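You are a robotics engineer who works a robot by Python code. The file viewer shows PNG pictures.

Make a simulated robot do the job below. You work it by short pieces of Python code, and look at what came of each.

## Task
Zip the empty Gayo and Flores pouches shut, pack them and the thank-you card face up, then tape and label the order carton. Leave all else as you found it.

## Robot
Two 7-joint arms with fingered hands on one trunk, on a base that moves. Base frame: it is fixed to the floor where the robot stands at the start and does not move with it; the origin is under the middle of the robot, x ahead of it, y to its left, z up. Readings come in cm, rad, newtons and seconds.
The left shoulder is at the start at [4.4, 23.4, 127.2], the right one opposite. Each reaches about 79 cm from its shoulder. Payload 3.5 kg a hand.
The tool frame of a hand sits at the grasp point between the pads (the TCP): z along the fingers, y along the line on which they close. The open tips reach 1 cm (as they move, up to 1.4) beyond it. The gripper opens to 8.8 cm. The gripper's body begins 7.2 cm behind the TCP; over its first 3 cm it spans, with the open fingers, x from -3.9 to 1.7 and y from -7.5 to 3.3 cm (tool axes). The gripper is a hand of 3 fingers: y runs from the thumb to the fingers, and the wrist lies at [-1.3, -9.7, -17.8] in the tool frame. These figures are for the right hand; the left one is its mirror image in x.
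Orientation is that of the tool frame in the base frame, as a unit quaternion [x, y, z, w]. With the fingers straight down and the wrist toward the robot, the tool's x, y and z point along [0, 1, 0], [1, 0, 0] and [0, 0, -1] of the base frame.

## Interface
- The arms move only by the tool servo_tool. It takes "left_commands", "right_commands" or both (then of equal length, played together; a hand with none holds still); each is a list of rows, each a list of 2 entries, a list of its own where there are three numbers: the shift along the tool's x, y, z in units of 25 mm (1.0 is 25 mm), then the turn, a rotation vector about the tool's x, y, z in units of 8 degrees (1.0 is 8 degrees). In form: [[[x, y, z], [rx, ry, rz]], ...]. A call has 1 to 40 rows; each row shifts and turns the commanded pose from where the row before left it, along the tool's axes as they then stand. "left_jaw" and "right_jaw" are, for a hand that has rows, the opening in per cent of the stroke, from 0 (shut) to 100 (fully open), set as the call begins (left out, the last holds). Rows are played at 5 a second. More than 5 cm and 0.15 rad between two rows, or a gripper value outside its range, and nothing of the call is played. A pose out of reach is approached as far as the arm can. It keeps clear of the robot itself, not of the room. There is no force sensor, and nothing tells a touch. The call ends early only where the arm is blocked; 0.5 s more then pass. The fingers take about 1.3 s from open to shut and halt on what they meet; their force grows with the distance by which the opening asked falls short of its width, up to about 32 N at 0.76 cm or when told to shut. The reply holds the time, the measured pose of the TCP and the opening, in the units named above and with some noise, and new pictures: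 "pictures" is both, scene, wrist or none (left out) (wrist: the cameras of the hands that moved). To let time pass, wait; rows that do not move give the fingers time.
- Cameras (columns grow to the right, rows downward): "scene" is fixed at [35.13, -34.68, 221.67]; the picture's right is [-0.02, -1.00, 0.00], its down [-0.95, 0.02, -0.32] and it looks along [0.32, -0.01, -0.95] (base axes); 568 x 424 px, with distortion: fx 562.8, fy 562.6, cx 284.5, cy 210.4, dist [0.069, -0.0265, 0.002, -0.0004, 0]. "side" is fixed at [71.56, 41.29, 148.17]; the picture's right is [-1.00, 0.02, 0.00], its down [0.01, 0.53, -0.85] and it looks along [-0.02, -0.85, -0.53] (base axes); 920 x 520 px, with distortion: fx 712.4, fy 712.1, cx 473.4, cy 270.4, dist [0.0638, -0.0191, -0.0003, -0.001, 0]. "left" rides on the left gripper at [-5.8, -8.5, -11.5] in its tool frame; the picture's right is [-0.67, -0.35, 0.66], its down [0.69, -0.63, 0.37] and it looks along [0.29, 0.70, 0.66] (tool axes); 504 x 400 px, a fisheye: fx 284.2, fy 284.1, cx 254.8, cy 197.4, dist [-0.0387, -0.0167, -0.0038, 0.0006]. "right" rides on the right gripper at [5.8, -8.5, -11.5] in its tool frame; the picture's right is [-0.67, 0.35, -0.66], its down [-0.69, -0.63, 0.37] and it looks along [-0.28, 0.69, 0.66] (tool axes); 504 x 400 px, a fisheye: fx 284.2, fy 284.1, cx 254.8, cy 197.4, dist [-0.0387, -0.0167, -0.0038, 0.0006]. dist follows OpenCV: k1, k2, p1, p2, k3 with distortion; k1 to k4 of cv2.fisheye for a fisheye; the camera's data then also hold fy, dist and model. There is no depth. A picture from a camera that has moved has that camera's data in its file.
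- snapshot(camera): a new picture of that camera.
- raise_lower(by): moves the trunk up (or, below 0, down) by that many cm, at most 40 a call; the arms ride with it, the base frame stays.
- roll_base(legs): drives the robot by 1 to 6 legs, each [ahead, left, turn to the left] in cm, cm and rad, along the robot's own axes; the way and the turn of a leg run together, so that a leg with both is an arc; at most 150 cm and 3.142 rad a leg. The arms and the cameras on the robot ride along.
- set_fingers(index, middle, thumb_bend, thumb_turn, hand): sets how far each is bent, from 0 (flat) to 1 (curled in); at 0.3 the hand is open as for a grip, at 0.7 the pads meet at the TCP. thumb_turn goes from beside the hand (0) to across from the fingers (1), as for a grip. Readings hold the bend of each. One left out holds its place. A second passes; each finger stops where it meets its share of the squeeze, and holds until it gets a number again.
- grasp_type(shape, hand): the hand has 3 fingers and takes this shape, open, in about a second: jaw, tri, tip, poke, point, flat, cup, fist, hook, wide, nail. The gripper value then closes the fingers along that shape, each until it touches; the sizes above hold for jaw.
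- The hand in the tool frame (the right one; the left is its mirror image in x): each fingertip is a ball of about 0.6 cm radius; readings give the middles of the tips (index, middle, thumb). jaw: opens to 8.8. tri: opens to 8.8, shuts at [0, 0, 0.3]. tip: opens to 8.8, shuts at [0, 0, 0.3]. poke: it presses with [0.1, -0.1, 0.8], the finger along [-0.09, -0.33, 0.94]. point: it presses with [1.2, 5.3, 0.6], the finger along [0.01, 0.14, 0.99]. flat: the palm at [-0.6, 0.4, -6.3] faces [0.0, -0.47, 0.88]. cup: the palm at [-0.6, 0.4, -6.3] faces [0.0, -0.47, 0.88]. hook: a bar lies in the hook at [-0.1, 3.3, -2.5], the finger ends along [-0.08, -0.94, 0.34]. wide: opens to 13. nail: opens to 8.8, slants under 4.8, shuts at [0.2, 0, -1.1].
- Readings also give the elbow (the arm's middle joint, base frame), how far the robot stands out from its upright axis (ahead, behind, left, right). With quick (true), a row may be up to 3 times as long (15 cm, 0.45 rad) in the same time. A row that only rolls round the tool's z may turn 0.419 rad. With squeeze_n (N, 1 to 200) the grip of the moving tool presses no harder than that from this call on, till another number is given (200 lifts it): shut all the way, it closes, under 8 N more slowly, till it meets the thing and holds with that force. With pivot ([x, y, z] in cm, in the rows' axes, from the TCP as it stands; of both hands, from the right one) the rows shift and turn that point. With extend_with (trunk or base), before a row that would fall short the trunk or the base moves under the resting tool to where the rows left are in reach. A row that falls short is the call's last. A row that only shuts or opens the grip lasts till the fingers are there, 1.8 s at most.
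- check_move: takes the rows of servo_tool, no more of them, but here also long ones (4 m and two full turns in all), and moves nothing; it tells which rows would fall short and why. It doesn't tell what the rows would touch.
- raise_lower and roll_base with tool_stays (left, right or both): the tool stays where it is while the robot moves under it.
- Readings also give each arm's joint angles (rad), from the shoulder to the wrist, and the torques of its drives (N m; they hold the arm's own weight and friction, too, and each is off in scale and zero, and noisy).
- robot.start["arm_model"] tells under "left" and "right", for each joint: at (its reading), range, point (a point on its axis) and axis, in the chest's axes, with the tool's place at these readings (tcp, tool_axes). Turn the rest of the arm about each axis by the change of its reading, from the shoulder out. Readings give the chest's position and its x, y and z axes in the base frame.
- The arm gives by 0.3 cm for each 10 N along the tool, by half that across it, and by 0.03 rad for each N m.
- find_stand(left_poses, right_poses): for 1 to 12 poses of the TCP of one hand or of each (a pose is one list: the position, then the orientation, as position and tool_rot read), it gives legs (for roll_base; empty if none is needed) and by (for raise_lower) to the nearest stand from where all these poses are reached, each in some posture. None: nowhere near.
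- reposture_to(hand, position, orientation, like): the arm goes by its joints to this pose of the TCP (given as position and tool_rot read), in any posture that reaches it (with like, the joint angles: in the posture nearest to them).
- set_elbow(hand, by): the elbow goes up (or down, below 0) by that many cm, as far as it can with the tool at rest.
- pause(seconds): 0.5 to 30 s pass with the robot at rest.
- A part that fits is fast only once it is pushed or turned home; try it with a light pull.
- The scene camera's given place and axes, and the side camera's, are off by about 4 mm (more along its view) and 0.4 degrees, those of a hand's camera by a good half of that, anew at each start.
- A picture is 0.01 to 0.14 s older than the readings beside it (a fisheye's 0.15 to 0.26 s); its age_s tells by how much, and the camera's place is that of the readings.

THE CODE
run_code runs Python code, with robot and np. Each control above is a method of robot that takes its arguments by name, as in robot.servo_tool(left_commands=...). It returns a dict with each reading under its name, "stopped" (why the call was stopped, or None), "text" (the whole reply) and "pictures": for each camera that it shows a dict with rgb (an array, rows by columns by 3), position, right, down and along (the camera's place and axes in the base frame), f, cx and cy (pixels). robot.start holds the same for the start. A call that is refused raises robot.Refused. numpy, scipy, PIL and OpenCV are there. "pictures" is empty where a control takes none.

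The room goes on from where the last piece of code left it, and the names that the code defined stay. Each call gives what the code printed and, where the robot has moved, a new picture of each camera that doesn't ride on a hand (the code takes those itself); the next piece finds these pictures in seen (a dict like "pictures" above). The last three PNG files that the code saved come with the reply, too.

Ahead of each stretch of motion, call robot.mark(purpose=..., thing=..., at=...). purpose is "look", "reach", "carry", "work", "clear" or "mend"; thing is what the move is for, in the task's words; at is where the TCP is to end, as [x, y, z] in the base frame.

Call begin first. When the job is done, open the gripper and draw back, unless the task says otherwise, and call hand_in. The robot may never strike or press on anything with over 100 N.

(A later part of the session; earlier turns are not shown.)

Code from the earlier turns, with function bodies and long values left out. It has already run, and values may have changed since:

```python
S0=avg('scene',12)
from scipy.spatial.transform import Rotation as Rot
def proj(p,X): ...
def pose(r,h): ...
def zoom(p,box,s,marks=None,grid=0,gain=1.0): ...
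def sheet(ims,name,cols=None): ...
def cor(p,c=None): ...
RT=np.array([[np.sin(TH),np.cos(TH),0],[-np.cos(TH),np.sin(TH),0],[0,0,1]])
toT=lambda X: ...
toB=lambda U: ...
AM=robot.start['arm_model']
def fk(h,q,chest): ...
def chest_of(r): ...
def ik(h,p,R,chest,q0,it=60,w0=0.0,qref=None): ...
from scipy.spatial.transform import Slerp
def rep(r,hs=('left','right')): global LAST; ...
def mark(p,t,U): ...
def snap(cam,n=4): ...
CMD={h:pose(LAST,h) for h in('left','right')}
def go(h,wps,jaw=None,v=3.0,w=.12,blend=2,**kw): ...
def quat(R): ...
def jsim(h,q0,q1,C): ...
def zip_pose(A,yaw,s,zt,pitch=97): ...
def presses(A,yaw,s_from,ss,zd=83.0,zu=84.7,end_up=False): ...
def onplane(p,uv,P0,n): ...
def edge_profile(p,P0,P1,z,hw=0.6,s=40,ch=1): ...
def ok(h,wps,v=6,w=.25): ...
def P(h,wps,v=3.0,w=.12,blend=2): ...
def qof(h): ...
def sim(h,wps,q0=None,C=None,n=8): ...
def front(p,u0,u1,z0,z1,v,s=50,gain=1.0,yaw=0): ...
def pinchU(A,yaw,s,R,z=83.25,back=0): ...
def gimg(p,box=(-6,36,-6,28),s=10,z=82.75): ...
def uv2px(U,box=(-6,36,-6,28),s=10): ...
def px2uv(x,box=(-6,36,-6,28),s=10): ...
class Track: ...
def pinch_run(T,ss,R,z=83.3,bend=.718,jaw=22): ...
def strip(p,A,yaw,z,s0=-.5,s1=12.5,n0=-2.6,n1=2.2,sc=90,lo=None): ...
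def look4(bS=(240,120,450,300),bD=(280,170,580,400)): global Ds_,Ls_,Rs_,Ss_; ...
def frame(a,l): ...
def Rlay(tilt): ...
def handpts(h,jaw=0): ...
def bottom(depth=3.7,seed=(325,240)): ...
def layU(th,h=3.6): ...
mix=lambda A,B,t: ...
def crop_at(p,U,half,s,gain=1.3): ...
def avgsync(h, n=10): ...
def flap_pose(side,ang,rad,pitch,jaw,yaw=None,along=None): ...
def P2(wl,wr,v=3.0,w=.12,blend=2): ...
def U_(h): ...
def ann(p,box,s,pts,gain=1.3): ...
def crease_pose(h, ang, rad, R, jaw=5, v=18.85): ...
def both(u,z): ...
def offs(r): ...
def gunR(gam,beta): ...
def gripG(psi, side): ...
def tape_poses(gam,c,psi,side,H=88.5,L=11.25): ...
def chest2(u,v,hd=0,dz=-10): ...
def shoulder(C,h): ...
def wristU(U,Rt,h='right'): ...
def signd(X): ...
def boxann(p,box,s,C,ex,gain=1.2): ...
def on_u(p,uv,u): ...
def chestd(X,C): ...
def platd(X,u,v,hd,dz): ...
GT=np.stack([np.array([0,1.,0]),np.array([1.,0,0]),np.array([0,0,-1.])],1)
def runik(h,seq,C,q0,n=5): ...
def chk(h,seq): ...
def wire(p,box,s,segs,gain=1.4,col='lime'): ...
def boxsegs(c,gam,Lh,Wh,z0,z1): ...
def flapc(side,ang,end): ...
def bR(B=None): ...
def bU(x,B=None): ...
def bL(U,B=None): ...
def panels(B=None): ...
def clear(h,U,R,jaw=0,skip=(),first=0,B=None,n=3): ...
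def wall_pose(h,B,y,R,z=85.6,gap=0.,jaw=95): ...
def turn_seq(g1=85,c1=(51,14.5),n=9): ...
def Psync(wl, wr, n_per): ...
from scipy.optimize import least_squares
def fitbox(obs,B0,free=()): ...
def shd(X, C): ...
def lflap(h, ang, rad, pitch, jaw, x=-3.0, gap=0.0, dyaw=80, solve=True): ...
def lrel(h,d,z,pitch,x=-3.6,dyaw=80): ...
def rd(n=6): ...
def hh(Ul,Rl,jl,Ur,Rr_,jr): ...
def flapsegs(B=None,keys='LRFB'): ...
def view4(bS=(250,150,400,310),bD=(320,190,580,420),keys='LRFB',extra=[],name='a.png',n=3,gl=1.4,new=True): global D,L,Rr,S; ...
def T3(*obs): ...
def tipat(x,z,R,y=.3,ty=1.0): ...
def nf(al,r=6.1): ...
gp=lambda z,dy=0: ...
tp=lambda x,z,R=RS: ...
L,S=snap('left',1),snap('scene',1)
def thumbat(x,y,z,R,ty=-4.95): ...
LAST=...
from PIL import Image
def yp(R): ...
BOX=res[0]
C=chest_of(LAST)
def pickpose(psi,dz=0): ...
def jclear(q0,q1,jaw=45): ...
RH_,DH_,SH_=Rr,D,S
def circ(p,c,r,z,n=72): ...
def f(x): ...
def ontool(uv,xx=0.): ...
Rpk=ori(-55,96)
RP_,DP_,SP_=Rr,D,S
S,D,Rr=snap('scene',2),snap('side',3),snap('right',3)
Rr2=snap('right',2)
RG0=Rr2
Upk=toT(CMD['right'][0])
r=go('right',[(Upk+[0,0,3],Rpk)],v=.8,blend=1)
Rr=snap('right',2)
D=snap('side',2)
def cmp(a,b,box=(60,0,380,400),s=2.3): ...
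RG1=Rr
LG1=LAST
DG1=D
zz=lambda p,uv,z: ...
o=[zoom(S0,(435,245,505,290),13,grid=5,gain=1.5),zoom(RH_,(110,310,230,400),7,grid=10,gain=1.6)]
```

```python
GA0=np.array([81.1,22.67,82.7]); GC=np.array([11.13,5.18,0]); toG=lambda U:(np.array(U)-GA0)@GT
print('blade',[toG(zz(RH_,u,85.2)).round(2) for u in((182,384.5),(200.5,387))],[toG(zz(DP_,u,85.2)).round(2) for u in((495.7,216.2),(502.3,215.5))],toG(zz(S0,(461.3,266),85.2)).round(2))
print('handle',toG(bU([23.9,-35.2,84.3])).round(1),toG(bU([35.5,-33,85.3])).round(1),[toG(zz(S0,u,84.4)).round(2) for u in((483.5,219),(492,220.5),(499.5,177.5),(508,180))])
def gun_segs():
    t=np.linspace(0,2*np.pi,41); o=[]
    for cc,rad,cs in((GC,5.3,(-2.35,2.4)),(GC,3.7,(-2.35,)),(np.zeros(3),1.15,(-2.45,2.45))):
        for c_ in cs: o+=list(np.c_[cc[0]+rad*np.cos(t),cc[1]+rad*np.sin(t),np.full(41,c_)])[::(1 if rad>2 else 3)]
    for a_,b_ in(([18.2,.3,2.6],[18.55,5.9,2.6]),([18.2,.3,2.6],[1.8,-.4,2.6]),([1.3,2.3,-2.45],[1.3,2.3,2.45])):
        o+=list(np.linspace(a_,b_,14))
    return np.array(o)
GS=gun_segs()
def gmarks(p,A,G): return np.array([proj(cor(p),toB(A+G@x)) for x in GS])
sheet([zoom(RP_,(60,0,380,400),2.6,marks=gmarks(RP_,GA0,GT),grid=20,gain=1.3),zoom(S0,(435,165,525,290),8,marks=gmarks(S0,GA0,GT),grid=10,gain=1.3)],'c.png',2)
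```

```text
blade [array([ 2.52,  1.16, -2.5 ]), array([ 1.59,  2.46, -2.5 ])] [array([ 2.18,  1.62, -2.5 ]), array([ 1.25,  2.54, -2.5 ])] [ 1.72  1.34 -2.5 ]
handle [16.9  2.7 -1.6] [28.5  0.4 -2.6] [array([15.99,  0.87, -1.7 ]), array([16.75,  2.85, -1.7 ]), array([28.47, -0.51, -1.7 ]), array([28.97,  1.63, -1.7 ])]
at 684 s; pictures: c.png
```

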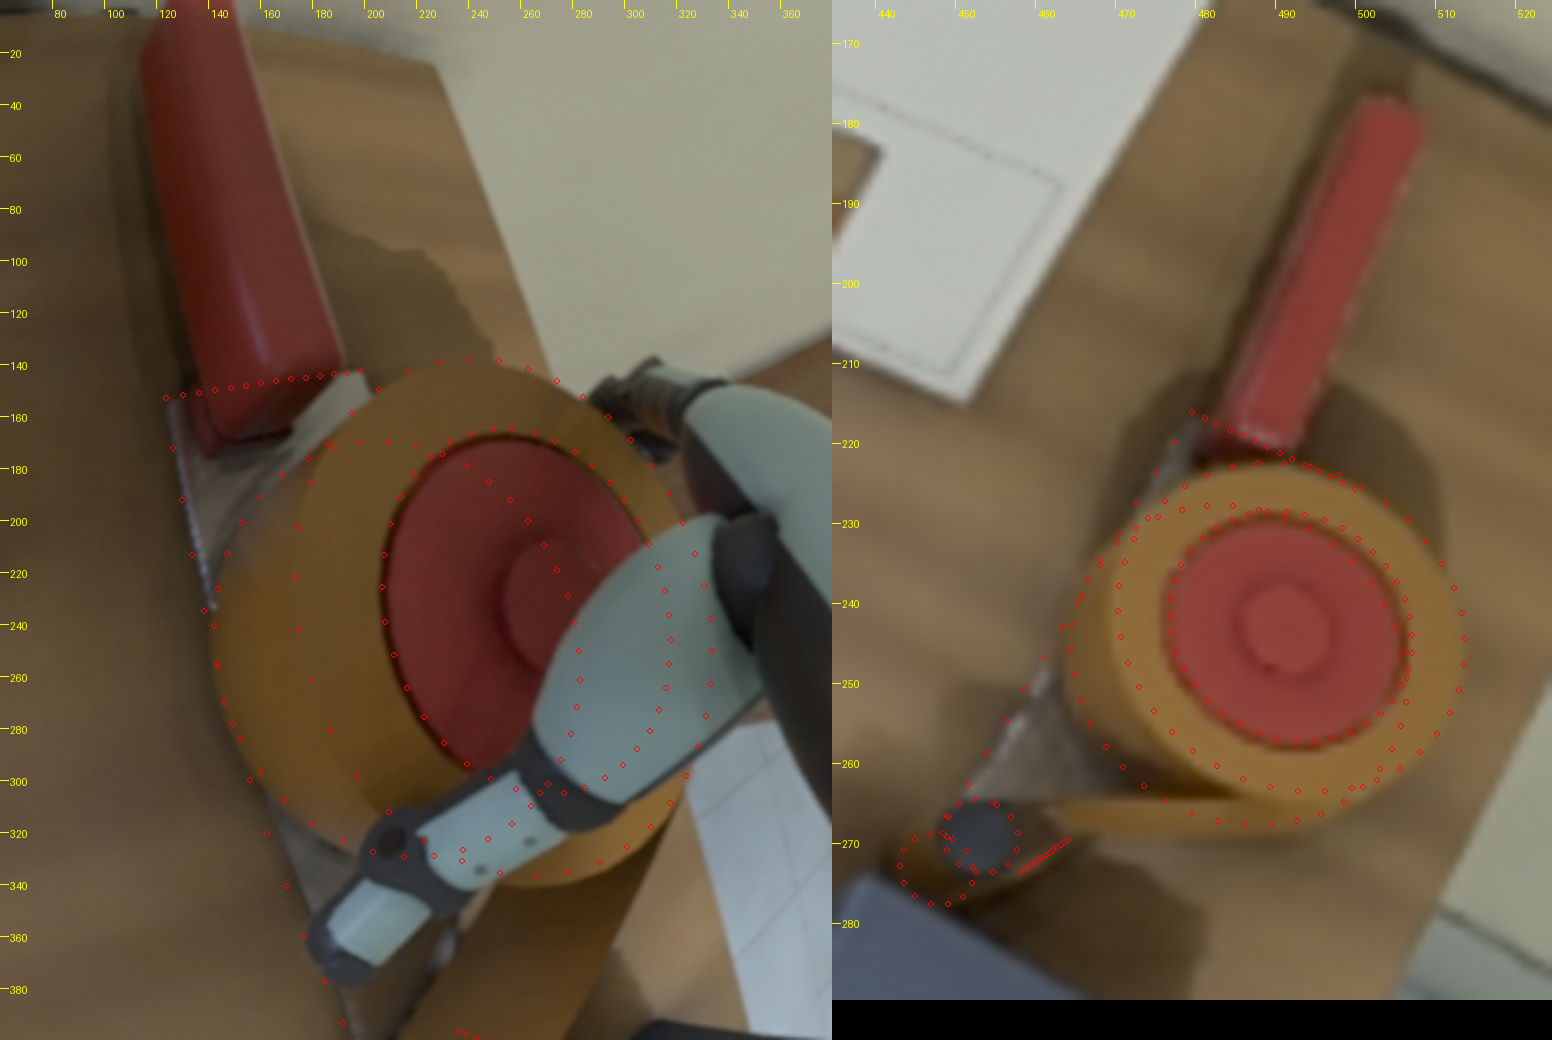

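```python
GC=np.array([11.0,5.15,0]); GB=np.array([1.4,2.5,0]); GS=gun_segs()
F={'pc1':toG(zz(RP_,(125,154),80.1)),'pc2':toG(zz(RP_,(198,143),80.1)),'h1':toG(zz(RP_,(192,138),84.3)),'h2':toG(zz(RP_,(140,175.5),80.15)),'h3':toG(zz(RP_,(114,21),81.2)),'rt':np.array([0,0,-2.5]),'rb':np.array([0,0,2.5])}
tt=np.linspace(0,2*np.pi,241)
F['hub']=np.c_[GC[0]+3.7*np.cos(tt),GC[1]+3.7*np.sin(tt),np.full(241,-2.35)]
F['edge']=np.linspace(toG(zz(RP_,(125,154),80.1)),toG(zz(RP_,(197,399),80.1))*1.0,120)
F['edge']=np.vstack([F['edge'],np.linspace(F['edge'][-1],F['edge'][-1]+(F['edge'][-1]-F['edge'][0])*.15,20)])
def projs(p,X):
    c=cor(p); o=proj(c,np.array([toB(x) for x in np.atleast_2d(X)])) if False else np.array([proj(c,toB(x)) for x in np.atleast_2d(X)]); return o
def fitgun(obs,A0,G0,wprior=.3):
    def mk(x):
        G=Rot.from_rotvec(x[3:]/10).as_matrix()@G0; return A0+G0@GC+x[:3]-G@GC,G
    def f(x):
        A,G=mk(x); o=[]; cache={}
        for p,uv,k,*w in obs:
            w=w[0] if w else 1.
            X=F[k] if isinstance(k,str) else np.array(k,float)
            key=(id(p),k if isinstance(k,str) else tuple(k))
            if key not in cache: cache[key]=projs(p,A+np.atleast_2d(X)@G.T)
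            q=cache[key]
            if len(q)==1: o+=list(w*(q[0]-uv))
            else:
                d=np.linalg.norm(q-uv,axis=1); i=min(max(d.argmin(),1),len(q)-2); t=q[i+1]-q[i-1]; t/=np.linalg.norm(t); o.append(w*np.cross(t,np.array(uv)-q[i]))
        return np.r_[o,wprior*x]
    s=least_squares(f,np.zeros(6),diff_step=None,x_scale=1.); return mk(s.x)+(s.fun[:-6].round(1),s.x.round(2))
obs=[(RG1,(119.5,163.5),'pc1'),(RG1,(193.5,149.5),'pc2'),(RG1,(185,147),'h1'),(RG1,(133.5,183.5),'h2'),(RG1,(109,29),'h3')]+[(RG1,u,'hub') for u in((199.5,238),(247,174),(228,300),(213,193),(280,186))]+[(RG1,u,'edge') for u in((136.5,240),(160,320),(190,399))]+[(DG1,(501,207.3),'rt',2)]
A,G,res,x=fitgun(obs,GA0+[-.3,-.2,2.9],GT); print(A.round(2),res,x, np.degrees(x[3:]/10).round(1))
def setgrip(A,G,r):
    global GH
    p,R=pose(r,'right'); Rt=RT.T@R; GH=((A-toT(p))@Rt,Rt.T@G)     # gun in the tool frame
def gun_at(U,R): Rt=RT.T@R; return U+Rt@GH[0],Rt@GH[1]
def hand_for(A,G): Rt=G@GH[1].T; return A-Rt@GH[0],RT@Rt
setgrip(A,G,LG1); print(GH[0].round(2),GH[1].round(2),'roll centre in tool',(GH[0]+GH[1]@GC).round(2))
GP=[((0,0,c_),1.2) for c_ in(-1.5,0,1.7)]+[((GC[0]+4.3*np.cos(t),GC[1]+4.3*np.sin(t),c_),1.25) for t in np.linspace(0,2*np.pi,16,endpoint=False) for c_ in(-1.4,1.6)]+[((a_,2.-.11*(a_-16.5),c_),1.3) for a_ in(17.5,21,24.5,28) for c_ in(-.8,.8)]+[((18,.6,2.4),.5),((18.3,5.6,2.4),.5),((1.4,2.5,2.4),.2),((1.4,2.5,-2.4),.2),((5,0,2.6),.3)]
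GPp=np.array([g[0] for g in GP],float); GPr=np.array([g[1] for g in GP])
HW=np.array([[.5,5.7,-.3,.7],[-.9,5.7,-.3,.7],[.5,6.5,-2,.85],[-1.1,6.5,-2,.85],[.5,6.1,-4,.95],[-1.3,6.1,-4,.95],[0,3.1,-7.2,1.2],[0,-5.95,-.4,.7],[0,-6,-2.3,.9],[0,-4.2,-4.3,1.4],[0,-2.5,-7.5,2],[-.8,0,-8.5,2.6],[-1.2,-4,-11,3.6],[-1.3,-7,-14.5,4.2],[-1.3,-9.7,-17.8,4.8],[5.8,-8.5,-11.5,1.2],[6.3,-9.6,-12.6,2.2]])
def pdist(X,rr,skip=()):
    out={}; pn=panels(); pn['wall']=(np.array([0,57.,60]),np.array([120.,0,0]),np.array([0,0,90.]))
    for k,(o,a,b) in pn.items():
        if k in skip: continue
        s=np.clip((X-o)@a/(a@a),0,1);t=np.clip((X-o)@b/(b@b),0,1); d=np.linalg.norm(X-o-s[:,None]*a-t[:,None]*b,axis=1)-rr
        out[k]=(round(float(d.min()),1),int(d.argmin()))
    return out
def gclear(U,R,skip=(),left=None,n=3,lj=45):
    A,G=gun_at(U,R); Xg=A+GPp@G.T; Xh=U+HW[:,:3]@(RT.T@R).T; X=np.vstack([Xg,Xh]); rr=np.r_[GPr,HW[:,3]]
    o=pdist(X,rr,skip); Ul,Rl=left or (toT(CMD['left'][0]),CMD['left'][1]); pl,rl=handpts('left',lj); Y=Ul+pl@(RT.T@Rl).T
    d=np.linalg.norm(X[:,None]-Y[None],axis=2)-rr[:,None]-rl[None]; o['left']=(round(float(d.min()),1),tuple(int(i) for i in np.unravel_index(d.argmin(),d.shape)))
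    dd=[chestd(x,C)-r_ for x,r_ in zip(X,rr)]; o['chest']=(round(min(dd),1),int(np.argmin(dd)))
    return dict(sorted(o.items(),key=lambda kv:kv[1][0])[:n])
def gpose(x,z,be,y=0.,B=None):
    B=B or BOX; G,_=gunR(B['gam'],be); return hand_for(bU([x,y,z],B),G)
C=chest_of(LAST); print(len(GPp))
up=(toT(CMD['right'][0])+[-1.5,-1.5,9],Rpk)
w_,mm,out=runik('right',[(up[0],RT.T@up[1])],C,qof('right')); q0=out[-1][0]
pre=gpose(11.17+1.15+1.0,93,91)
q1,e,_=ik('right',toB(pre[0]),pre[1],C,[1.3,.9,-1.6,1.0,-1.8,-1.0,-1.4],w0=.1); print(q0.round(2),q1.round(2),e,pre[0].round(1))
for t in np.linspace(0,1,11):
    p,R,Pj,A_=fk('right',q0+(q1-q0)*t,C); U=toT(p); A,G=gun_at(U,R)
    print(round(t,1),U.round(0),'roller',A.round(0),'handle',(A+G@[29,.5,0]).round(0),gclear(U,R))
```

```text
[80.66 22.5  85.96] [ 0.4 -0.7 -0.   1.2  0.2 -1.   1.6  0.8 -0.8  0.2 -0.7 -0.1 -0.1  0.3  0.9 -1.6 -1.6  1.1 -0.3  1.3] [-0.09  0.    0.05 -0.3  -0.04 -0.05] [-1.7 -0.2 -0.3]
[ -6.02 -10.41   1.39] [[ 0.82 -0.58 -0.03]
 [ 0.58  0.81  0.1 ]
 [-0.03 -0.09  1.  ]] roll centre in tool [-0.01  0.12  0.54]
48
[ 1.71  1.36 -1.85  1.42 -2.23  1.47 -1.82] [ 1.31  0.89 -1.54  1.05 -1.74 -1.02 -1.32] 0.00029210241864653007 [ 49.2  34.1 103.9]
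0.0 [84. 32. 95.] roller [79. 21. 95.] handle [80. 50. 94.] {'sign': (4.8, 40), 'disp': (5.0, 2), 'dispL': (5.1, 2)}
0.1 [80. 35. 94.] roller [77. 24. 93.] handle [73. 52. 96.] {'sign': (-0.2, 38), 'wall': (4.1, 42), 'disp': (5.4, 2)}
0.2 [76. 38. 94.] roller [74. 26. 92.] handle [67. 54. 98.] {'sign': (-1.3, 37), 'wall': (2.8, 42), 'disp': (8.0, 2)}
0.3 [71. 40. 94.] roller [71. 28. 91.] handle [ 60.  54. 101.] {'sign': (-1.2, 4), 'wall': (2.7, 42), 'table': (8.1, 2)}
0.4 [67. 41. 95.] roller [67. 30. 90.] handle [ 55.  52. 104.] {'sign': (-1.1, 14), 'wall': (3.8, 42), 'table': (7.5, 2)}
0.5 [62. 42. 96.] roller [63. 31. 90.] handle [ 51.  50. 108.] {'sign': (-1.2, 9), 'wall': (5.9, 42), 'wR': (6.5, 2)}
0.6 [58. 41. 97.] roller [60. 32. 90.] handle [ 48.  47. 111.] {'sign': (-1.2, 16), 'wF': (4.7, 2), 'fF': (4.7, 2)}
0.7 [55. 40. 99.] roller [56. 32. 90.] handle [ 46.  43. 115.] {'sign': (-1.2, 12), 'wF': (4.4, 1), 'fF': (4.4, 1)}
0.8 [ 52.  39. 101.] roller [53. 31. 91.] handle [ 46.  39. 118.] {'sign': (0.9, 14), 'fF': (4.3, 2), 'wR': (4.5, 2)}
0.9 [ 50.  37. 102.] roller [51. 30. 92.] handle [ 47.  35. 121.] {'sign': (3.6, 14), 'fF': (4.1, 2), 'fB': (4.1, 2)}
1.0 [ 49.  34. 104.] roller [49. 29. 93.] handle [ 49.  30. 122.] {'fF': (4.2, 0), 'fB': (4.2, 2), 'wR': (4.5, 0)}
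at 684 s; pictures: none, as the robot has not moved
```

```python
Ua=toT(CMD['right'][0]); Ra=CMD['right'][1]
def bez(Ps,t):
    Ps=[np.array(p,float) for p in Ps]
    while len(Ps)>1: Ps=[a+(b-a)*t for a,b in zip(Ps[:-1],Ps[1:])]
    return Ps[0]
def swing(ctrl,Ra,Rb,N=26,t0=.14,bend=np.zeros(3)):
    sl=Slerp([0,1],Rot.from_matrix([Ra,Rb])); o=[]
    for k in range(1,N+1):
        s=k/N; s=.35*s+.65*(3*s*s-2*s**3); tr=np.clip((s-t0)/(1-t0),0,1); tr=.5*tr+.5*(3*tr*tr-2*tr**3) if t0>0 else tr
        o.append((bez(ctrl,s),Rot.from_rotvec(RT@bend*np.sin(np.pi*tr)).as_matrix()@sl(tr).as_matrix()))
    return o
def evalp(seq,q0,verbose=False,step=2):
    w_,mm,out=runik('right',[(U,RT.T@R) for U,R in seq],C,q0,n=1)
    Q=np.array([q0]+[o[0] for o in out]); cl=[(list(gclear(U,R,skip=('table',),n=1).items())[0]) for U,R in seq[1::step]]
    if verbose:
        for i in range(1,len(seq),step): print(i,seq[i][0].round(0),Q[i+1].round(2),out[i][1].round(0),cl[i//step])
    return round(w_,2),round(mm,2),np.abs(np.diff(Q,axis=0)).max().round(2),min(cl[2:-1],key=lambda c:c[1][0]),Q[-1].round(2)
for c1,c2 in(([86,28,103],[66,20,108]),([86,27,105],[62,24,108]),([86,24,102],[64,16,106])):
    for bend in([0,0,0],[.25,0,0],[0,0,-.25],[0,0,.25],[0,.25,0],[0,-.25,0]):
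        seq=swing([Ua,c1,c2,pre[0]],Ra,pre[1],bend=np.array(bend,float)); print(c1,c2,bend,evalp(seq,qof('right')))
```

```text
[86, 28, 103] [66, 20, 108] [0, 0, 0] (np.float64(0.0), np.float64(0.09), np.float64(0.42), ('sign', (1.1, 42)), array([ 1.22,  0.88, -1.35,  1.05, -1.94, -0.94, -1.29]))
[86, 28, 103] [66, 20, 108] [0.25, 0, 0] (np.float64(6.92), np.float64(0.03), np.float64(0.55), ('sign', (1.5, 42)), array([ 1.23,  0.88, -1.36,  1.05, -1.92, -0.94, -1.29]))
[86, 28, 103] [66, 20, 108] [0, 0, -0.25] (np.float64(6.03), np.float64(0.03), np.float64(0.51), ('sign', (2.1, 42)), array([ 1.22,  0.88, -1.34,  1.05, -1.95, -0.93, -1.28]))
[86, 28, 103] [66, 20, 108] [0, 0, 0.25] (np.float64(24.61), np.float64(0.03), np.float64(0.48), ('sign', (0.5, 42)), array([ 0.91,  0.25,  0.32,  0.9 , -1.55,  1.14, -2.97]))
[86, 28, 103] [66, 20, 108] [0, 0.25, 0] (np.float64(0.0), np.float64(0.09), np.float64(0.64), ('sign', (1.3, 42)), array([ 1.22,  0.88, -1.34,  1.05, -1.94, -0.93, -1.28]))
[86, 28, 103] [66, 20, 108] [0, -0.25, 0] (np.float64(0.0), np.float64(0.21), np.float64(0.26), ('sign', (1.0, 42)), array([ 1.22,  0.88, -1.35,  1.05, -1.93, -0.94, -1.29]))
[86, 27, 105] [62, 24, 108] [0, 0, 0] (np.float64(0.0), np.float64(0.15), np.float64(0.31), ('sign', (0.8, 42)), array([ 1.23,  0.88, -1.36,  1.05, -1.92, -0.94, -1.29]))
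[86, 27, 105] [62, 24, 108] [0.25, 0, 0] (np.float64(4.75), np.float64(0.03), np.float64(0.51), ('sign', (1.3, 42)), array([ 1.23,  0.88, -1.38,  1.05, -1.9 , -0.95, -1.29]))
[86, 27, 105] [62, 24, 108] [0, 0, -0.25] (np.float64(5.38), np.float64(0.03), np.float64(0.47), ('sign', (1.7, 42)), array([ 1.22,  0.88, -1.35,  1.05, -1.94, -0.94, -1.29]))
[86, 27, 105] [62, 24, 108] [0, 0, 0.25] (np.float64(24.62), np.float64(0.03), np.float64(0.41), ('sign', (0.6, 42)), array([ 0.91,  0.25,  0.32,  0.9 , -1.55,  1.14, -2.97]))
[86, 27, 105] [62, 24, 108] [0, 0.25, 0] (np.float64(0.0), np.float64(0.12), np.float64(0.48), ('sign', (1.0, 42)), array([ 1.22,  0.88, -1.35,  1.05, -1.93, -0.94, -1.29]))
[86, 27, 105] [62, 24, 108] [0, -0.25, 0] (np.float64(0.0), np.float64(0.27), np.float64(0.22), ('sign', (0.7, 42)), array([ 1.23,  0.88, -1.37,  1.05, -1.91, -0.94, -1.29]))
[86, 24, 102] [64, 16, 106] [0, 0, 0] (np.float64(0.59), np.float64(0.03), np.float64(0.6), ('sign', (2.0, 42)), array([ 1.22,  0.88, -1.34,  1.05, -1.94, -0.93, -1.28]))
[86, 24, 102] [64, 16, 106] [0.25, 0, 0] (np.float64(12.73), np.float64(0.03), np.float64(0.67), ('disp', (2.4, 2)), array([ 1.22,  0.88, -1.35,  1.05, -1.93, -0.94, -1.29]))
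[86, 24, 102] [64, 16, 106] [0, 0, -0.25] (np.float64(10.0), np.float64(0.03), np.float64(0.58), ('sign', (2.5, 42)), array([ 1.21,  0.88, -1.33,  1.05, -1.95, -0.93, -1.28]))
[86, 24, 102] [64, 16, 106] [0, 0, 0.25] (np.float64(24.6), np.float64(0.03), np.float64(0.74), ('sign', (1.9, 42)), array([ 0.91,  0.25,  0.32,  0.9 , -1.55,  1.14, -2.97]))
[86, 24, 102] [64, 16, 106] [0, 0.25, 0] (np.float64(2.18), np.float64(0.03), np.float64(0.68), ('sign', (2.2, 42)), array([ 1.21,  0.88, -1.33,  1.05, -1.95, -0.93, -1.28]))
[86, 24, 102] [64, 16, 106] [0, -0.25, 0] (np.float64(0.0), np.float64(0.05), np.float64(0.34), ('sign', (1.8, 42)), array([ 1.22,  0.88, -1.34,  1.05, -1.94, -0.93, -1.28]))
at 684 s; pictures: none, as the robot has not moved
```

```python
PN=None
def setPN():
    global PN
    pn=panels(); pn['wall']=(np.array([0,57.,60]),np.array([120.,0,0]),np.array([0,0,90.])); ks=list(pn)
    PN=(ks,np.array([pn[k][0] for k in ks]),np.array([pn[k][1] for k in ks]),np.array([pn[k][2] for k in ks]))
setPN()
RR=np.r_[GPr,HW[:,3]]
def allpts(U,R):
    A,G=gun_at(U,R); return np.vstack([A+GPp@G.T,U+HW[:,:3]@(RT.T@R).T])
def pd(X,rr):
    ks,o,a,b=PN; e=X[None]-o[:,None]
    s=np.clip(np.einsum('kni,ki->kn',e,a)/(a*a).sum(1)[:,None],0,1); t=np.clip(np.einsum('kni,ki->kn',e,b)/(b*b).sum(1)[:,None],0,1)
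    return (np.linalg.norm(e-s[...,None]*a[:,None]-t[...,None]*b[:,None],axis=2)-rr).min(1)
ks=PN[0]; need=np.array([{'sign':5.5,'wall':4.5,'table':2.5,'disp':4.5,'dispL':4.5}.get(k,4.) for k in ks])
qa=qof('right'); rg=np.array(AM['right']['range'])
def jb(x,t,qa,qb): return bez([qa,qa+x[:7],(qa+qb)/2+x[7:14],qb+x[14:],qb],t)
def cost(x,qa,qb,N=16):
    Q=np.array([jb(x,t,qa,qb) for t in np.linspace(0,1,N+1)]); o=[]; Us=[];Rs=[]
    for i,q in enumerate(Q):
        p,R,Pj,_=fk('right',q,C); U=toT(p); Us.append(U); Rs.append(R)
        if 0<i<N: o+=list(1.5*np.maximum(np.minimum(need,d0+.9*i)-pd(allpts(U,R),RR),0))
    Us=np.array(Us); dR=np.array([Rot.from_matrix(Rs[i].T@Rs[i+1]).as_rotvec() for i in range(N)])
    o+=list(8*np.diff(Q,axis=0).ravel())+list(.35*np.diff(Us,axis=0).ravel())+list(6*dR.ravel())+list(1.0*np.diff(Us,2,axis=0).ravel())
    o+=list(10*np.maximum(.3-np.minimum(Q-rg[:,0],rg[:,1]-Q),0).ravel())
    return np.array(o)
d0=pd(allpts(Ua,Ra),RR); print(dict(zip(ks,d0.round(1))))
q1,e,_=ik('right',toB(pre[0]),pre[1],C,[1.3,.9,-1.5,1.05,-1.8,-1.0,-1.3],w0=0)
s=least_squares(cost,np.zeros(21),args=(qa,q1),max_nfev=25); xj=s.x
def jseq(x,qa,qb,N):
    o=[]
    for k in range(1,N+1):
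        s=k/N; s=.5*s+.5*(3*s*s-2*s**3); p,R,_,_=fk('right',jb(x,s,qa,qb),C); o.append((toT(p),R))
    return o
seq=jseq(xj,qa,q1,26); print(evalp(seq,qa,True))
print([np.round(jb(xj,t,qa,q1),2) for t in(.25,.5,.75)])
```

```text
{'wL': np.float64(28.8), 'wR': np.float64(21.4), 'wF': np.float64(21.2), 'wB': np.float64(35.1), 'fL': np.float64(25.3), 'fR': np.float64(21.7), 'fF': np.float64(21.2), 'fB': np.float64(27.9), 'sign': np.float64(6.2), 'table': np.float64(2.7), 'disp': np.float64(2.2), 'dispL': np.float64(2.8), 'shelf': np.float64(49.7), 'wall': np.float64(5.1)}
1 [87. 35. 87.] [ 1.52  1.24 -1.88  1.23 -2.24  1.17 -1.9 ] [ 90.   4. 119.] ('disp', (2.4, 0))
3 [90. 37. 87.] [ 1.51  1.23 -1.9   1.16 -2.28  1.03 -2.07] [ 90.   4. 118.] ('disp', (4.3, 0))
5 [92. 40. 88.] [ 1.48  1.22 -1.91  1.07 -2.31  0.84 -2.18] [ 89.   5. 117.] ('wall', (4.8, 42))
7 [92. 43. 89.] [ 1.44  1.2  -1.89  0.97 -2.31  0.6  -2.22] [ 89.   5. 117.] ('wall', (3.9, 42))
9 [90. 45. 89.] [ 1.39  1.19 -1.82  0.89 -2.27  0.32 -2.21] [ 89.   5. 115.] ('wall', (3.6, 42))
11 [84. 47. 90.] [ 1.41  1.15 -1.91  0.85 -2.02 -0.04 -2.15] [ 88.   5. 115.] ('sign', (2.2, 37))
13 [76. 46. 92.] [ 1.41  1.11 -1.92  0.85 -1.99 -0.39 -1.85] [ 87.   6. 115.] ('sign', (-1.3, 42))
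15 [68. 43. 95.] [ 1.38  1.09 -1.81  0.9  -1.97 -0.67 -1.62] [ 87.   6. 114.] ('sign', (-1.1, 17))
17 [60. 39. 99.] [ 1.35  1.05 -1.7   0.97 -1.91 -0.9  -1.45] [ 86.   6. 113.] ('sign', (0.5, 16))
19 [ 55.  36. 103.] [ 1.34  1.01 -1.62  1.04 -1.85 -1.05 -1.34] [ 85.   6. 112.] ('wF', (5.1, 1))
21 [ 52.  33. 105.] [ 1.33  0.97 -1.56  1.08 -1.8  -1.1  -1.28] [ 84.   7. 112.] ('fF', (5.0, 2))
23 [ 50.  33. 105.] [ 1.32  0.93 -1.54  1.08 -1.76 -1.09 -1.29] [ 83.   7. 111.] ('fF', (5.1, 1))
25 [ 49.  34. 104.] [ 1.31  0.89 -1.54  1.05 -1.73 -1.03 -1.32] [ 82.   7. 110.] ('fF', (4.2, 0))
(np.float64(0.0), np.float64(0.55), np.float64(0.2), ('sign', (-1.3, 42)), array([ 1.31,  0.89, -1.54,  1.05, -1.73, -1.03, -1.32]))
[array([ 1.48,  1.2 , -1.96,  0.99, -2.29,  0.63, -2.19]), array([ 1.38,  1.14, -1.84,  0.84, -2.19, -0.19, -1.88]), array([ 1.31,  1.05, -1.6 ,  0.98, -1.98, -0.9 , -1.41])]
at 684 s; pictures: none, as the robot has not moved
```

```python
best=None
for g in ([.2,.2,0,.5,0,0,0],[.4,.3,0,.7,0,0,0]):
    g=np.array(g); x0=np.r_[g*.7,g*1.3,g*.6]
    s=least_squares(cost,x0,args=(qa,q1),max_nfev=25); print(round(s.cost,1))
    if best is None or s.cost<best.cost: best=s
xj=best.x; seq=jseq(xj,qa,q1,26); print(evalp(seq,qa,True))
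print([np.round(jb(xj,t,qa,q1),2) for t in(.25,.5,.75)])
```

```text
34.0
34.6
1 [86. 34. 89.] [ 1.49  1.35 -1.77  1.33 -2.16  1.15 -1.69] [ 92.   3. 119.] ('disp', (2.5, 1))
3 [86. 34. 91.] [ 1.45  1.46 -1.67  1.39 -2.11  1.01 -1.64] [ 95.   0. 120.] ('disp', (3.6, 2))
5 [86. 35. 94.] [ 1.38  1.55 -1.57  1.46 -2.05  0.84 -1.57] [ 97.  -2. 120.] ('wall', (4.3, 42))
7 [85. 36. 97.] [ 1.3   1.62 -1.48  1.52 -1.99  0.63 -1.5 ] [ 98.  -4. 121.] ('wall', (4.9, 42))
9 [83. 36. 99.] [ 1.23  1.65 -1.4   1.55 -1.92  0.41 -1.46] [ 99.  -4. 121.] ('sign', (5.2, 42))
11 [ 80.  36. 101.] [ 1.17  1.64 -1.34  1.56 -1.82  0.19 -1.48] [ 99.  -4. 120.] ('sign', (6.7, 44))
13 [ 75.  37. 102.] [ 0.88  1.53 -0.96  1.54 -1.35  0.13 -2.08] [ 99.  -4. 116.] ('sign', (5.6, 10))
15 [ 70.  37. 103.] [ 0.63  1.24 -0.45  1.47 -1.3   0.31 -2.57] [ 97.  -3. 107.] ('sign', (5.4, 12))
17 [ 65.  36. 103.] [ 0.62  0.91 -0.17  1.4  -1.39  0.54 -2.96] [ 91.  -2. 100.] ('sign', (5.5, 12))
19 [ 60.  36. 104.] [ 0.68  0.59  0.07  1.3  -1.55  0.8  -2.97] [84. -1. 96.] ('wF', (5.2, 2))
21 [ 55.  35. 104.] [ 0.76  0.42  0.18  1.17 -1.55  0.94 -2.97] [78. -0. 95.] ('fF', (4.6, 2))
23 [ 52.  35. 104.] [ 0.84  0.31  0.26  1.03 -1.55  1.06 -2.97] [74.  1. 95.] ('fF', (4.4, 2))
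25 [ 49.  34. 104.] [ 0.91  0.25  0.32  0.9  -1.55  1.14 -2.97] [72.  2. 96.] ('fF', (4.2, 0))
(np.float64(24.67), np.float64(0.03), np.float64(0.44), ('wall', (4.3, 42)), array([ 0.91,  0.25,  0.32,  0.9 , -1.55,  1.14, -2.97]))
[array([ 1.48,  1.61, -1.71,  1.51, -1.96,  0.61, -1.47]), array([ 1.38,  1.62, -1.62,  1.56, -1.86,  0.  , -1.32]), array([ 1.29,  1.34, -1.54,  1.41, -1.82, -0.55, -1.3 ])]
at 684 s; pictures: none, as the robot has not moved
```

```python
def lin_clear(qA,qB,N=14,verbose=False):
    o=[]
    for t in np.linspace(0,1,N+1):
        p,R,Pj,_=fk('right',qA+(qB-qA)*t,C); U=toT(p); d=pd(allpts(U,R),RR); o.append((round(d.min(),1),ks[d.argmin()]))
        if verbose: A,G=gun_at(U,R); print(round(t,2),U.round(0),'roller',A.round(0),'handle',(A+G@[29,.5,0]).round(0),'elb',toT(Pj[3]).round(0),gclear(U,R))
    return min(o)
slp=Slerp([0,1],Rot.from_matrix([Ra,pre[1]]))
res=[]
for UA in([86,31,97],[86,28,99],[87,31,100],[85,26,100]):
  for rot in([0,0,0],[20,0,0],[20,15,0],[10,20,0]):
    RA=Rot.from_rotvec(RT@np.radians(rot)).as_matrix()@Ra
    w_,mm,out=runik('right',[(Ua+[0,0,4],RT.T@Ra),(np.array(UA,float),RT.T@RA)],C,qa,n=3); qA=out[-1][0]
    if mm<.25 or qA[5]<.5: continue
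    for UB in([52,30,107],[53,27,108]):
        qB,e,_=ik('right',toB(UB),pre[1],C,[1.35,1.1,-1.55,1.3,-1.8,-1.0,-1.3],w0=0)
        res.append((lin_clear(qA,qB),UA,rot,UB,qA.round(2),qB.round(2)))
for x in sorted(res,key=lambda x:-x[0][0])[:14]: print(x)
```

```text
((np.float64(5.6), 'wF'), [85, 26, 100], [20, 15, 0], [53, 27, 108], array([ 1.58,  1.83, -1.64,  1.98, -2.39,  1.19, -1.37]), array([ 1.26,  1.22, -1.46,  1.59, -1.63, -0.9 , -1.6 ]))
((np.float64(5.3), 'wF'), [85, 26, 100], [20, 15, 0], [52, 30, 107], array([ 1.58,  1.83, -1.64,  1.98, -2.39,  1.19, -1.37]), array([ 1.29,  1.11, -1.49,  1.4 , -1.68, -0.93, -1.49]))
((np.float64(4.8), 'sign'), [85, 26, 100], [10, 20, 0], [53, 27, 108], array([ 1.6 ,  1.79, -1.62,  1.82, -2.08,  1.21, -1.66]), array([ 1.26,  1.22, -1.46,  1.59, -1.63, -0.9 , -1.6 ]))
((np.float64(4.5), 'sign'), [86, 28, 99], [20, 15, 0], [53, 27, 108], array([ 1.55,  1.78, -1.64,  1.88, -2.36,  1.12, -1.39]), array([ 1.26,  1.22, -1.46,  1.59, -1.63, -0.9 , -1.6 ]))
((np.float64(4.2), 'sign'), [85, 26, 100], [10, 20, 0], [52, 30, 107], array([ 1.6 ,  1.79, -1.62,  1.82, -2.08,  1.21, -1.66]), array([ 1.29,  1.11, -1.49,  1.4 , -1.68, -0.93, -1.49]))
((np.float64(4.0), 'sign'), [86, 28, 99], [20, 15, 0], [52, 30, 107], array([ 1.55,  1.78, -1.64,  1.88, -2.36,  1.12, -1.39]), array([ 1.29,  1.11, -1.49,  1.4 , -1.68, -0.93, -1.49]))
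((np.float64(2.8), 'sign'), [86, 28, 99], [10, 20, 0], [53, 27, 108], array([ 1.57,  1.74, -1.62,  1.72, -2.05,  1.17, -1.7 ]), array([ 1.26,  1.22, -1.46,  1.59, -1.63, -0.9 , -1.6 ]))
((np.float64(2.8), 'sign'), [87, 31, 100], [20, 15, 0], [53, 27, 108], array([ 1.57,  1.72, -1.64,  1.73, -2.28,  1.1 , -1.49]), array([ 1.26,  1.22, -1.46,  1.59, -1.63, -0.9 , -1.6 ]))
((np.float64(2.3), 'sign'), [86, 28, 99], [10, 20, 0], [52, 30, 107], array([ 1.57,  1.74, -1.62,  1.72, -2.05,  1.17, -1.7 ]), array([ 1.29,  1.11, -1.49,  1.4 , -1.68, -0.93, -1.49]))
((np.float64(2.3), 'sign'), [87, 31, 100], [20, 15, 0], [52, 30, 107], array([ 1.57,  1.72, -1.64,  1.73, -2.28,  1.1 , -1.49]), array([ 1.29,  1.11, -1.49,  1.4 , -1.68, -0.93, -1.49]))
((np.float64(1.5), 'sign'), [86, 31, 97], [20, 15, 0], [53, 27, 108], array([ 1.52,  1.68, -1.65,  1.74, -2.34,  1.06, -1.38]), array([ 1.26,  1.22, -1.46,  1.59, -1.63, -0.9 , -1.6 ]))
((np.float64(1.1), 'sign'), [85, 26, 100], [0, 0, 0], [53, 27, 108], array([ 1.84,  1.58, -1.84,  1.74, -2.33,  1.66, -1.84]), array([ 1.26,  1.22, -1.46,  1.59, -1.63, -0.9 , -1.6 ]))
((np.float64(1.0), 'sign'), [86, 31, 97], [20, 15, 0], [52, 30, 107], array([ 1.52,  1.68, -1.65,  1.74, -2.34,  1.06, -1.38]), array([ 1.29,  1.11, -1.49,  1.4 , -1.68, -0.93, -1.49]))
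((np.float64(1.0), 'sign'), [87, 31, 100], [20, 0, 0], [53, 27, 108], array([ 1.71,  1.63, -1.79,  1.77, -2.57,  1.38, -1.47]), array([ 1.26,  1.22, -1.46,  1.59, -1.63, -0.9 , -1.6 ]))
at 684 s; pictures: none, as the robot has not moved
```

```python
RA=Rot.from_rotvec(RT@np.radians([20,15,0])).as_matrix()@Ra; UA=np.array([85,25.5,100.]); UB=np.array([51.5,30,107.])
wA=[(Ua+[0.2,0,5],Rot.from_rotvec(RT@np.radians([2,2,0])).as_matrix()@Ra),(UA,RA)]
ps=P('right',wA,v=2,w=.08,blend=3)
for p,R in ps[::2]: print(toT(p).round(1),gclear(toT(p),R))
w_,mm,out=runik('right',[(U,RT.T@R) for U,R in wA],C,qa,n=4); qA=out[-1][0]
qB,e,_=ik('right',toB(UB),pre[1],C,[1.35,1.1,-1.55,1.3,-1.8,-1.0,-1.3],w0=0)
print(qA.round(2),qB.round(2)); print(lin_clear(qA,qB,10,True))
print(ok('right',wA))
```

```text
[85.8 33.5 86.6] {'disp': (2.2, 0), 'dispL': (2.8, 2), 'table': (3.1, 43)}
[85.9 33.4 89. ] {'disp': (2.1, 2), 'dispL': (2.8, 2), 'wall': (5.2, 41)}
[85.8 32.3 92.3] {'disp': (2.2, 2), 'dispL': (2.8, 2), 'wall': (6.3, 42)}
[85.5 29.9 95.2] {'disp': (3.5, 2), 'dispL': (3.9, 2), 'sign': (5.9, 42)}
[85.2 27.4 98. ] {'disp': (5.7, 2), 'dispL': (5.8, 2), 'sign': (7.3, 42)}
[85.  25.8 99.7] {'disp': (7.0, 2), 'dispL': (7.2, 2), 'sign': (9.4, 42)}
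[ 1.55  1.84 -1.6   2.   -2.4   1.2  -1.36] [ 1.29  1.1  -1.49  1.4  -1.68 -0.92 -1.5 ]
0.0 [ 85.  26. 100.] roller [79. 15. 97.] handle [ 81.  43. 106.] elb [100.  -9. 125.] {'disp': (7.3, 2), 'dispL': (7.4, 2), 'sign': (9.8, 42)}
0.1 [ 81.  28. 100.] roller [77. 17. 97.] handle [ 75.  44. 107.] elb [ 99.  -7. 124.] {'sign': (6.4, 42), 'disp': (6.8, 45), 'dispL': (6.9, 45)}
0.2 [76. 30. 99.] roller [74. 18. 96.] handle [ 68.  44. 108.] elb [ 98.  -5. 123.] {'sign': (6.3, 42), 'disp': (7.5, 45), 'dispL': (7.5, 45)}
0.3 [ 72.  31. 100.] roller [71. 20. 96.] handle [ 63.  43. 110.] elb [ 97.  -3. 122.] {'sign': (7.2, 42), 'disp': (9.6, 2), 'dispL': (9.7, 2)}
0.4 [ 68.  32. 100.] roller [68. 21. 95.] handle [ 58.  42. 112.] elb [ 96.  -1. 121.] {'sign': (7.9, 10), 'wF': (10.8, 2), 'fF': (10.8, 2)}
0.5 [ 64.  32. 101.] roller [65. 22. 95.] handle [ 54.  40. 115.] elb [ 95.   0. 120.] {'sign': (7.5, 10), 'wF': (8.1, 2), 'fF': (8.1, 2)}
0.6 [ 60.  32. 102.] roller [62. 23. 95.] handle [ 52.  38. 118.] elb [ 94.   1. 119.] {'wF': (6.0, 2), 'fF': (6.0, 2), 'fR': (6.6, 2)}
0.7 [ 57.  32. 103.] roller [59. 23. 95.] handle [ 50.  35. 120.] elb [ 92.   3. 117.] {'wF': (5.2, 2), 'fF': (5.2, 2), 'fR': (5.6, 2)}
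0.8 [ 55.  32. 105.] roller [56. 24. 95.] handle [ 50.  32. 122.] elb [ 91.   4. 116.] {'fF': (5.6, 2), 'wF': (5.9, 2), 'fR': (5.9, 2)}
0.9 [ 53.  31. 106.] roller [53. 24. 96.] handle [ 50.  29. 124.] elb [ 89.   5. 115.] {'fF': (6.2, 2), 'fR': (6.5, 2), 'wF': (6.7, 0)}
1.0 [ 51.  30. 107.] roller [51. 25. 96.] handle [ 51.  26. 125.] elb [ 88.   5. 113.] {'fF': (6.8, 2), 'fB': (6.9, 2), 'fR': (7.2, 2)}
(np.float64(5.2), 'wF')
(True, [1, 3], 'every row is in reach')
at 686 s; pictures: scene, side
```

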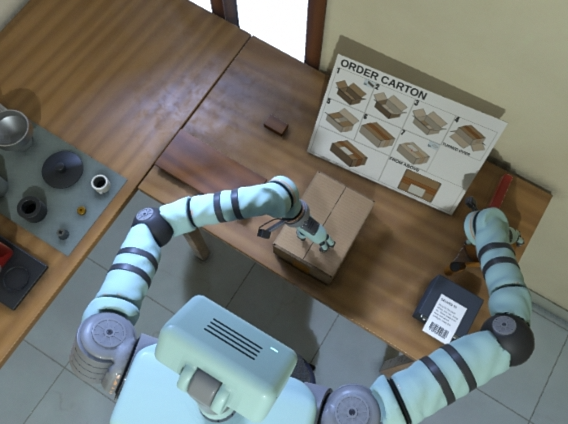

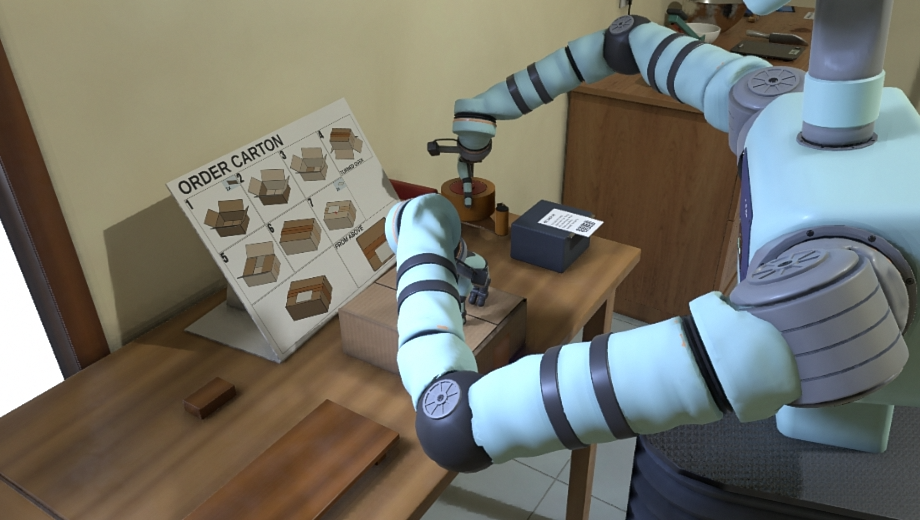

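```python
mark('carry','tape gun',UB)
r=go('right',wA,v=2,w=.08,blend=3); print(r['right_fingertips'])
Rr=snap('right',1)
sheet([zoom(Rr,(60,0,380,400),2.3,grid=20,gain=1.3),cmp(RG1,Rr)],'a.png',3)
print(lin_clear(qof('right'),qB))
```

```text
t 689.6 stopped: None
  right tcp [84.95 25.46 99.93] z [-0.34  0.27 -0.9 ] y [ 0.79  0.61 -0.11] w 10.67 bend [0.27, 0.26, 0.0, 1.0] 
     q [ 1.68  1.85 -1.74  2.02 -2.4   1.2  -1.35] elb [100.  -9. 125.]
   off right [-0.05 -0.04 -0.07] [-0.11  0.15  0.02]
[[0.6, 5.63, -0.52], [-0.86, 5.54, 0.04], [0.07, -6.07, -0.36]]
(np.float64(5.4), 'wF')
at 690 s; pictures: scene, side, a.png
```

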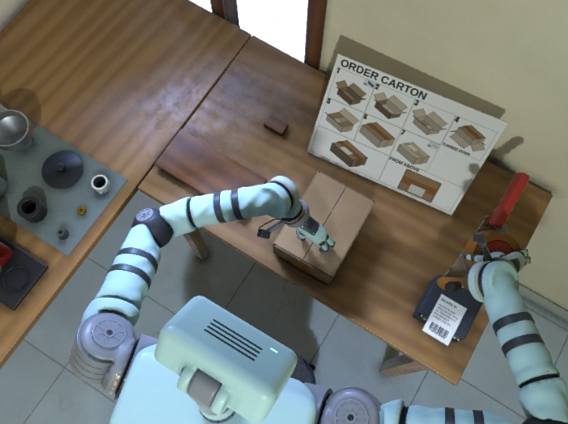

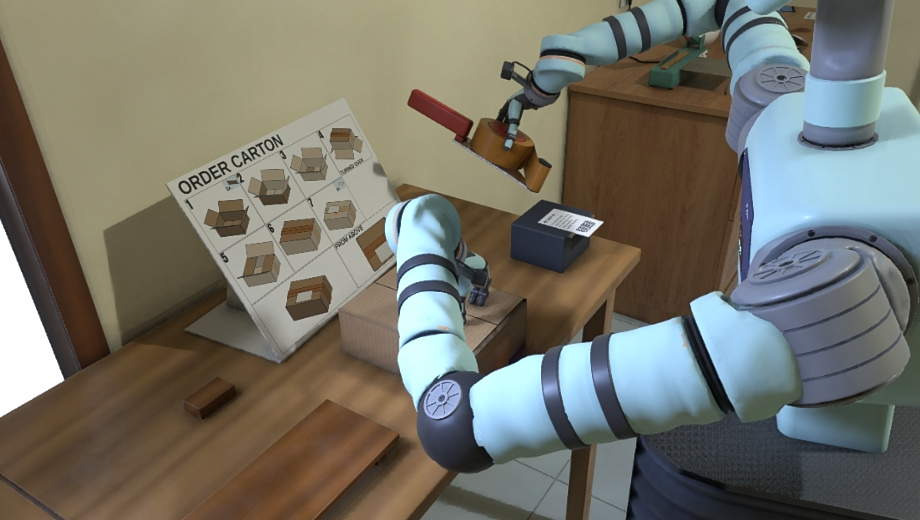

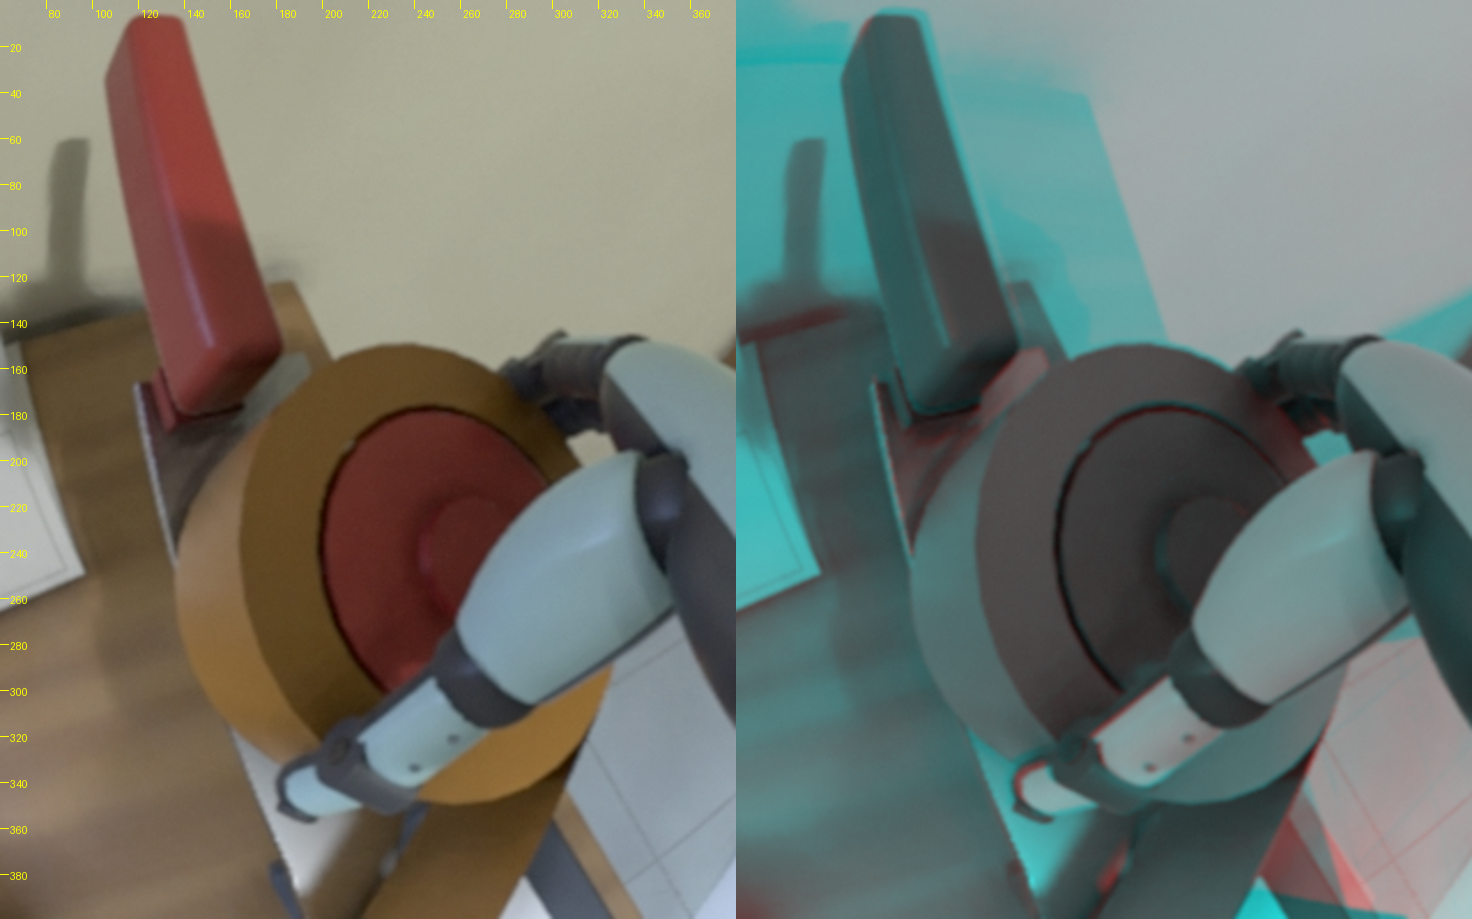

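```python
RG2=Rr
r=robot.reposture_to(hand='right',position=[float(x) for x in toB(UB)],orientation=quat(pre[1]),like=[float(x) for x in qB]); rep(r); CMD['right']=(toB(UB),pre[1]); print(r['right_fingertips'])
def gview(name='a.png',n=2,bS=(270,120,420,290),bD=(330,20,620,330),new=True,model=True):
    global S,D,L,Rr
    if new: S,D,L,Rr=snap('scene',n),snap('side',n),snap('left',n),snap('right',n)
    p,R=pose(LAST,'right'); A,G=gun_at(toT(p),R); m=lambda q: gmarks(q,A,G)[::2] if model else None
    sheet([zoom(S,bS,860/(bS[2]-bS[0]),marks=m(S),grid=10,gain=1.2),zoom(D,bD,920/(bD[2]-bD[0]),marks=m(D),grid=20,gain=1.2),zoom(L,(0,0,504,400),1.8,marks=m(L),grid=20,gain=1.3),zoom(Rr,(0,0,504,400),1.8,marks=m(Rr),grid=20,gain=1.3)],name,2)
gview()
```

```text
Traceback (most recent call last):
  File "code250", line 2, in <module>
    r=robot.reposture_to(hand='right',position=[float(x) for x in toB(UB)],orientation=quat(pre[1]),like=[float(x) for x in qB]); rep(r); CMD['right']=(toB(UB),pre[1]); print(r['right_fingertips'])
Refused: it found no way there; nothing moved
at 691 s; pictures: scene, side
```

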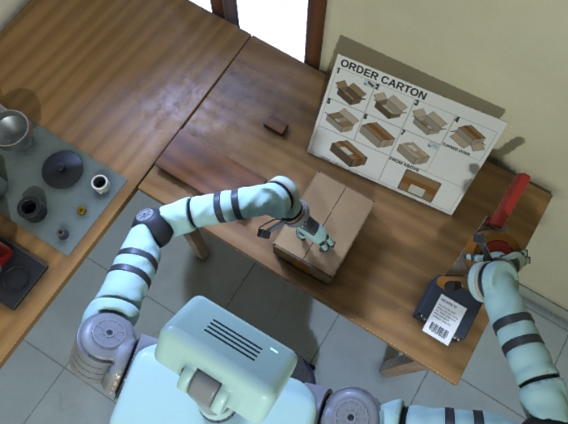

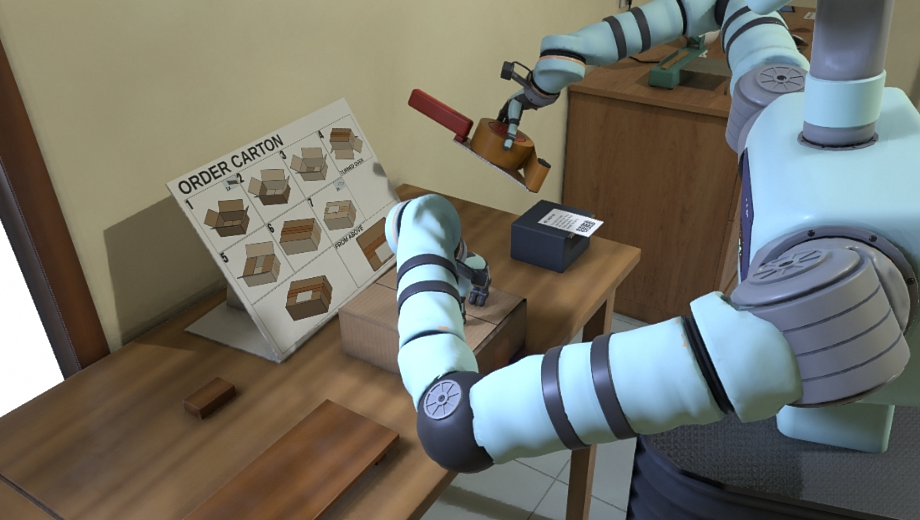

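```python
qA=qof('right'); done=False
cands=[]
for UBc in([55,29,108],[58,28,108],[60,28,106],[63,27,106]):
    qB_,e,_=ik('right',toB(UBc),pre[1],C,[1.35,1.2,-1.55,1.4,-1.8,-.8,-1.4],w0=0); cands.append((np.array(UBc,float),pre[1],qB_))
for U_b,R_b,q_b in cands:
    m=lin_clear(qA,q_b); print(U_b,q_b.round(2),m)
    if m[0]<4.5 or q_b[5]>-.35: continue
    try:
        r=robot.reposture_to(hand='right',position=[float(x) for x in toB(U_b)],orientation=quat(R_b),like=[float(x) for x in q_b]); rep(r); CMD['right']=(toB(U_b),R_b); print(r['right_fingertips']); done=True; break
    except robot.Refused as e: print('refused',e)
def gview(name='a.png',n=2,bS=(270,120,420,290),bD=(330,20,620,330),new=True,model=True):
    global S,D,L,Rr
    if new: S,D,L,Rr=snap('scene',n),snap('side',n),snap('left',n),snap('right',n)
    p,R=pose(LAST,'right'); A,G=gun_at(toT(p),R); m=lambda q: gmarks(q,A,G)[::2] if model else None
    sheet([zoom(S,bS,860/(bS[2]-bS[0]),marks=m(S),grid=10,gain=1.2),zoom(D,bD,920/(bD[2]-bD[0]),marks=m(D),grid=20,gain=1.2),zoom(L,(0,0,504,400),1.8,marks=m(L),grid=20,gain=1.3),zoom(Rr,(0,0,504,400),1.8,marks=m(Rr),grid=20,gain=1.3)],name,2)
if done: gview()
```

```text
[ 55.  29. 108.] [ 1.26  1.21 -1.46  1.48 -1.71 -0.94 -1.46] (np.float64(6.5), 'wF')
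refused it found no way there; nothing moved
[ 58.  28. 108.] [ 1.23  1.3  -1.47  1.53 -1.72 -0.98 -1.42] (np.float64(7.1), 'disp')
refused it found no way there; nothing moved
[ 60.  28. 106.] [ 1.18  1.3  -1.48  1.49 -1.74 -1.06 -1.36] (np.float64(5.9), 'wF')
refused it found no way there; nothing moved
[ 63.  27. 106.] [ 1.15  1.37 -1.48  1.52 -1.74 -1.12 -1.31] (np.float64(6.8), 'disp')
refused it found no way there; nothing moved
at 691 s; pictures: scene, side
```

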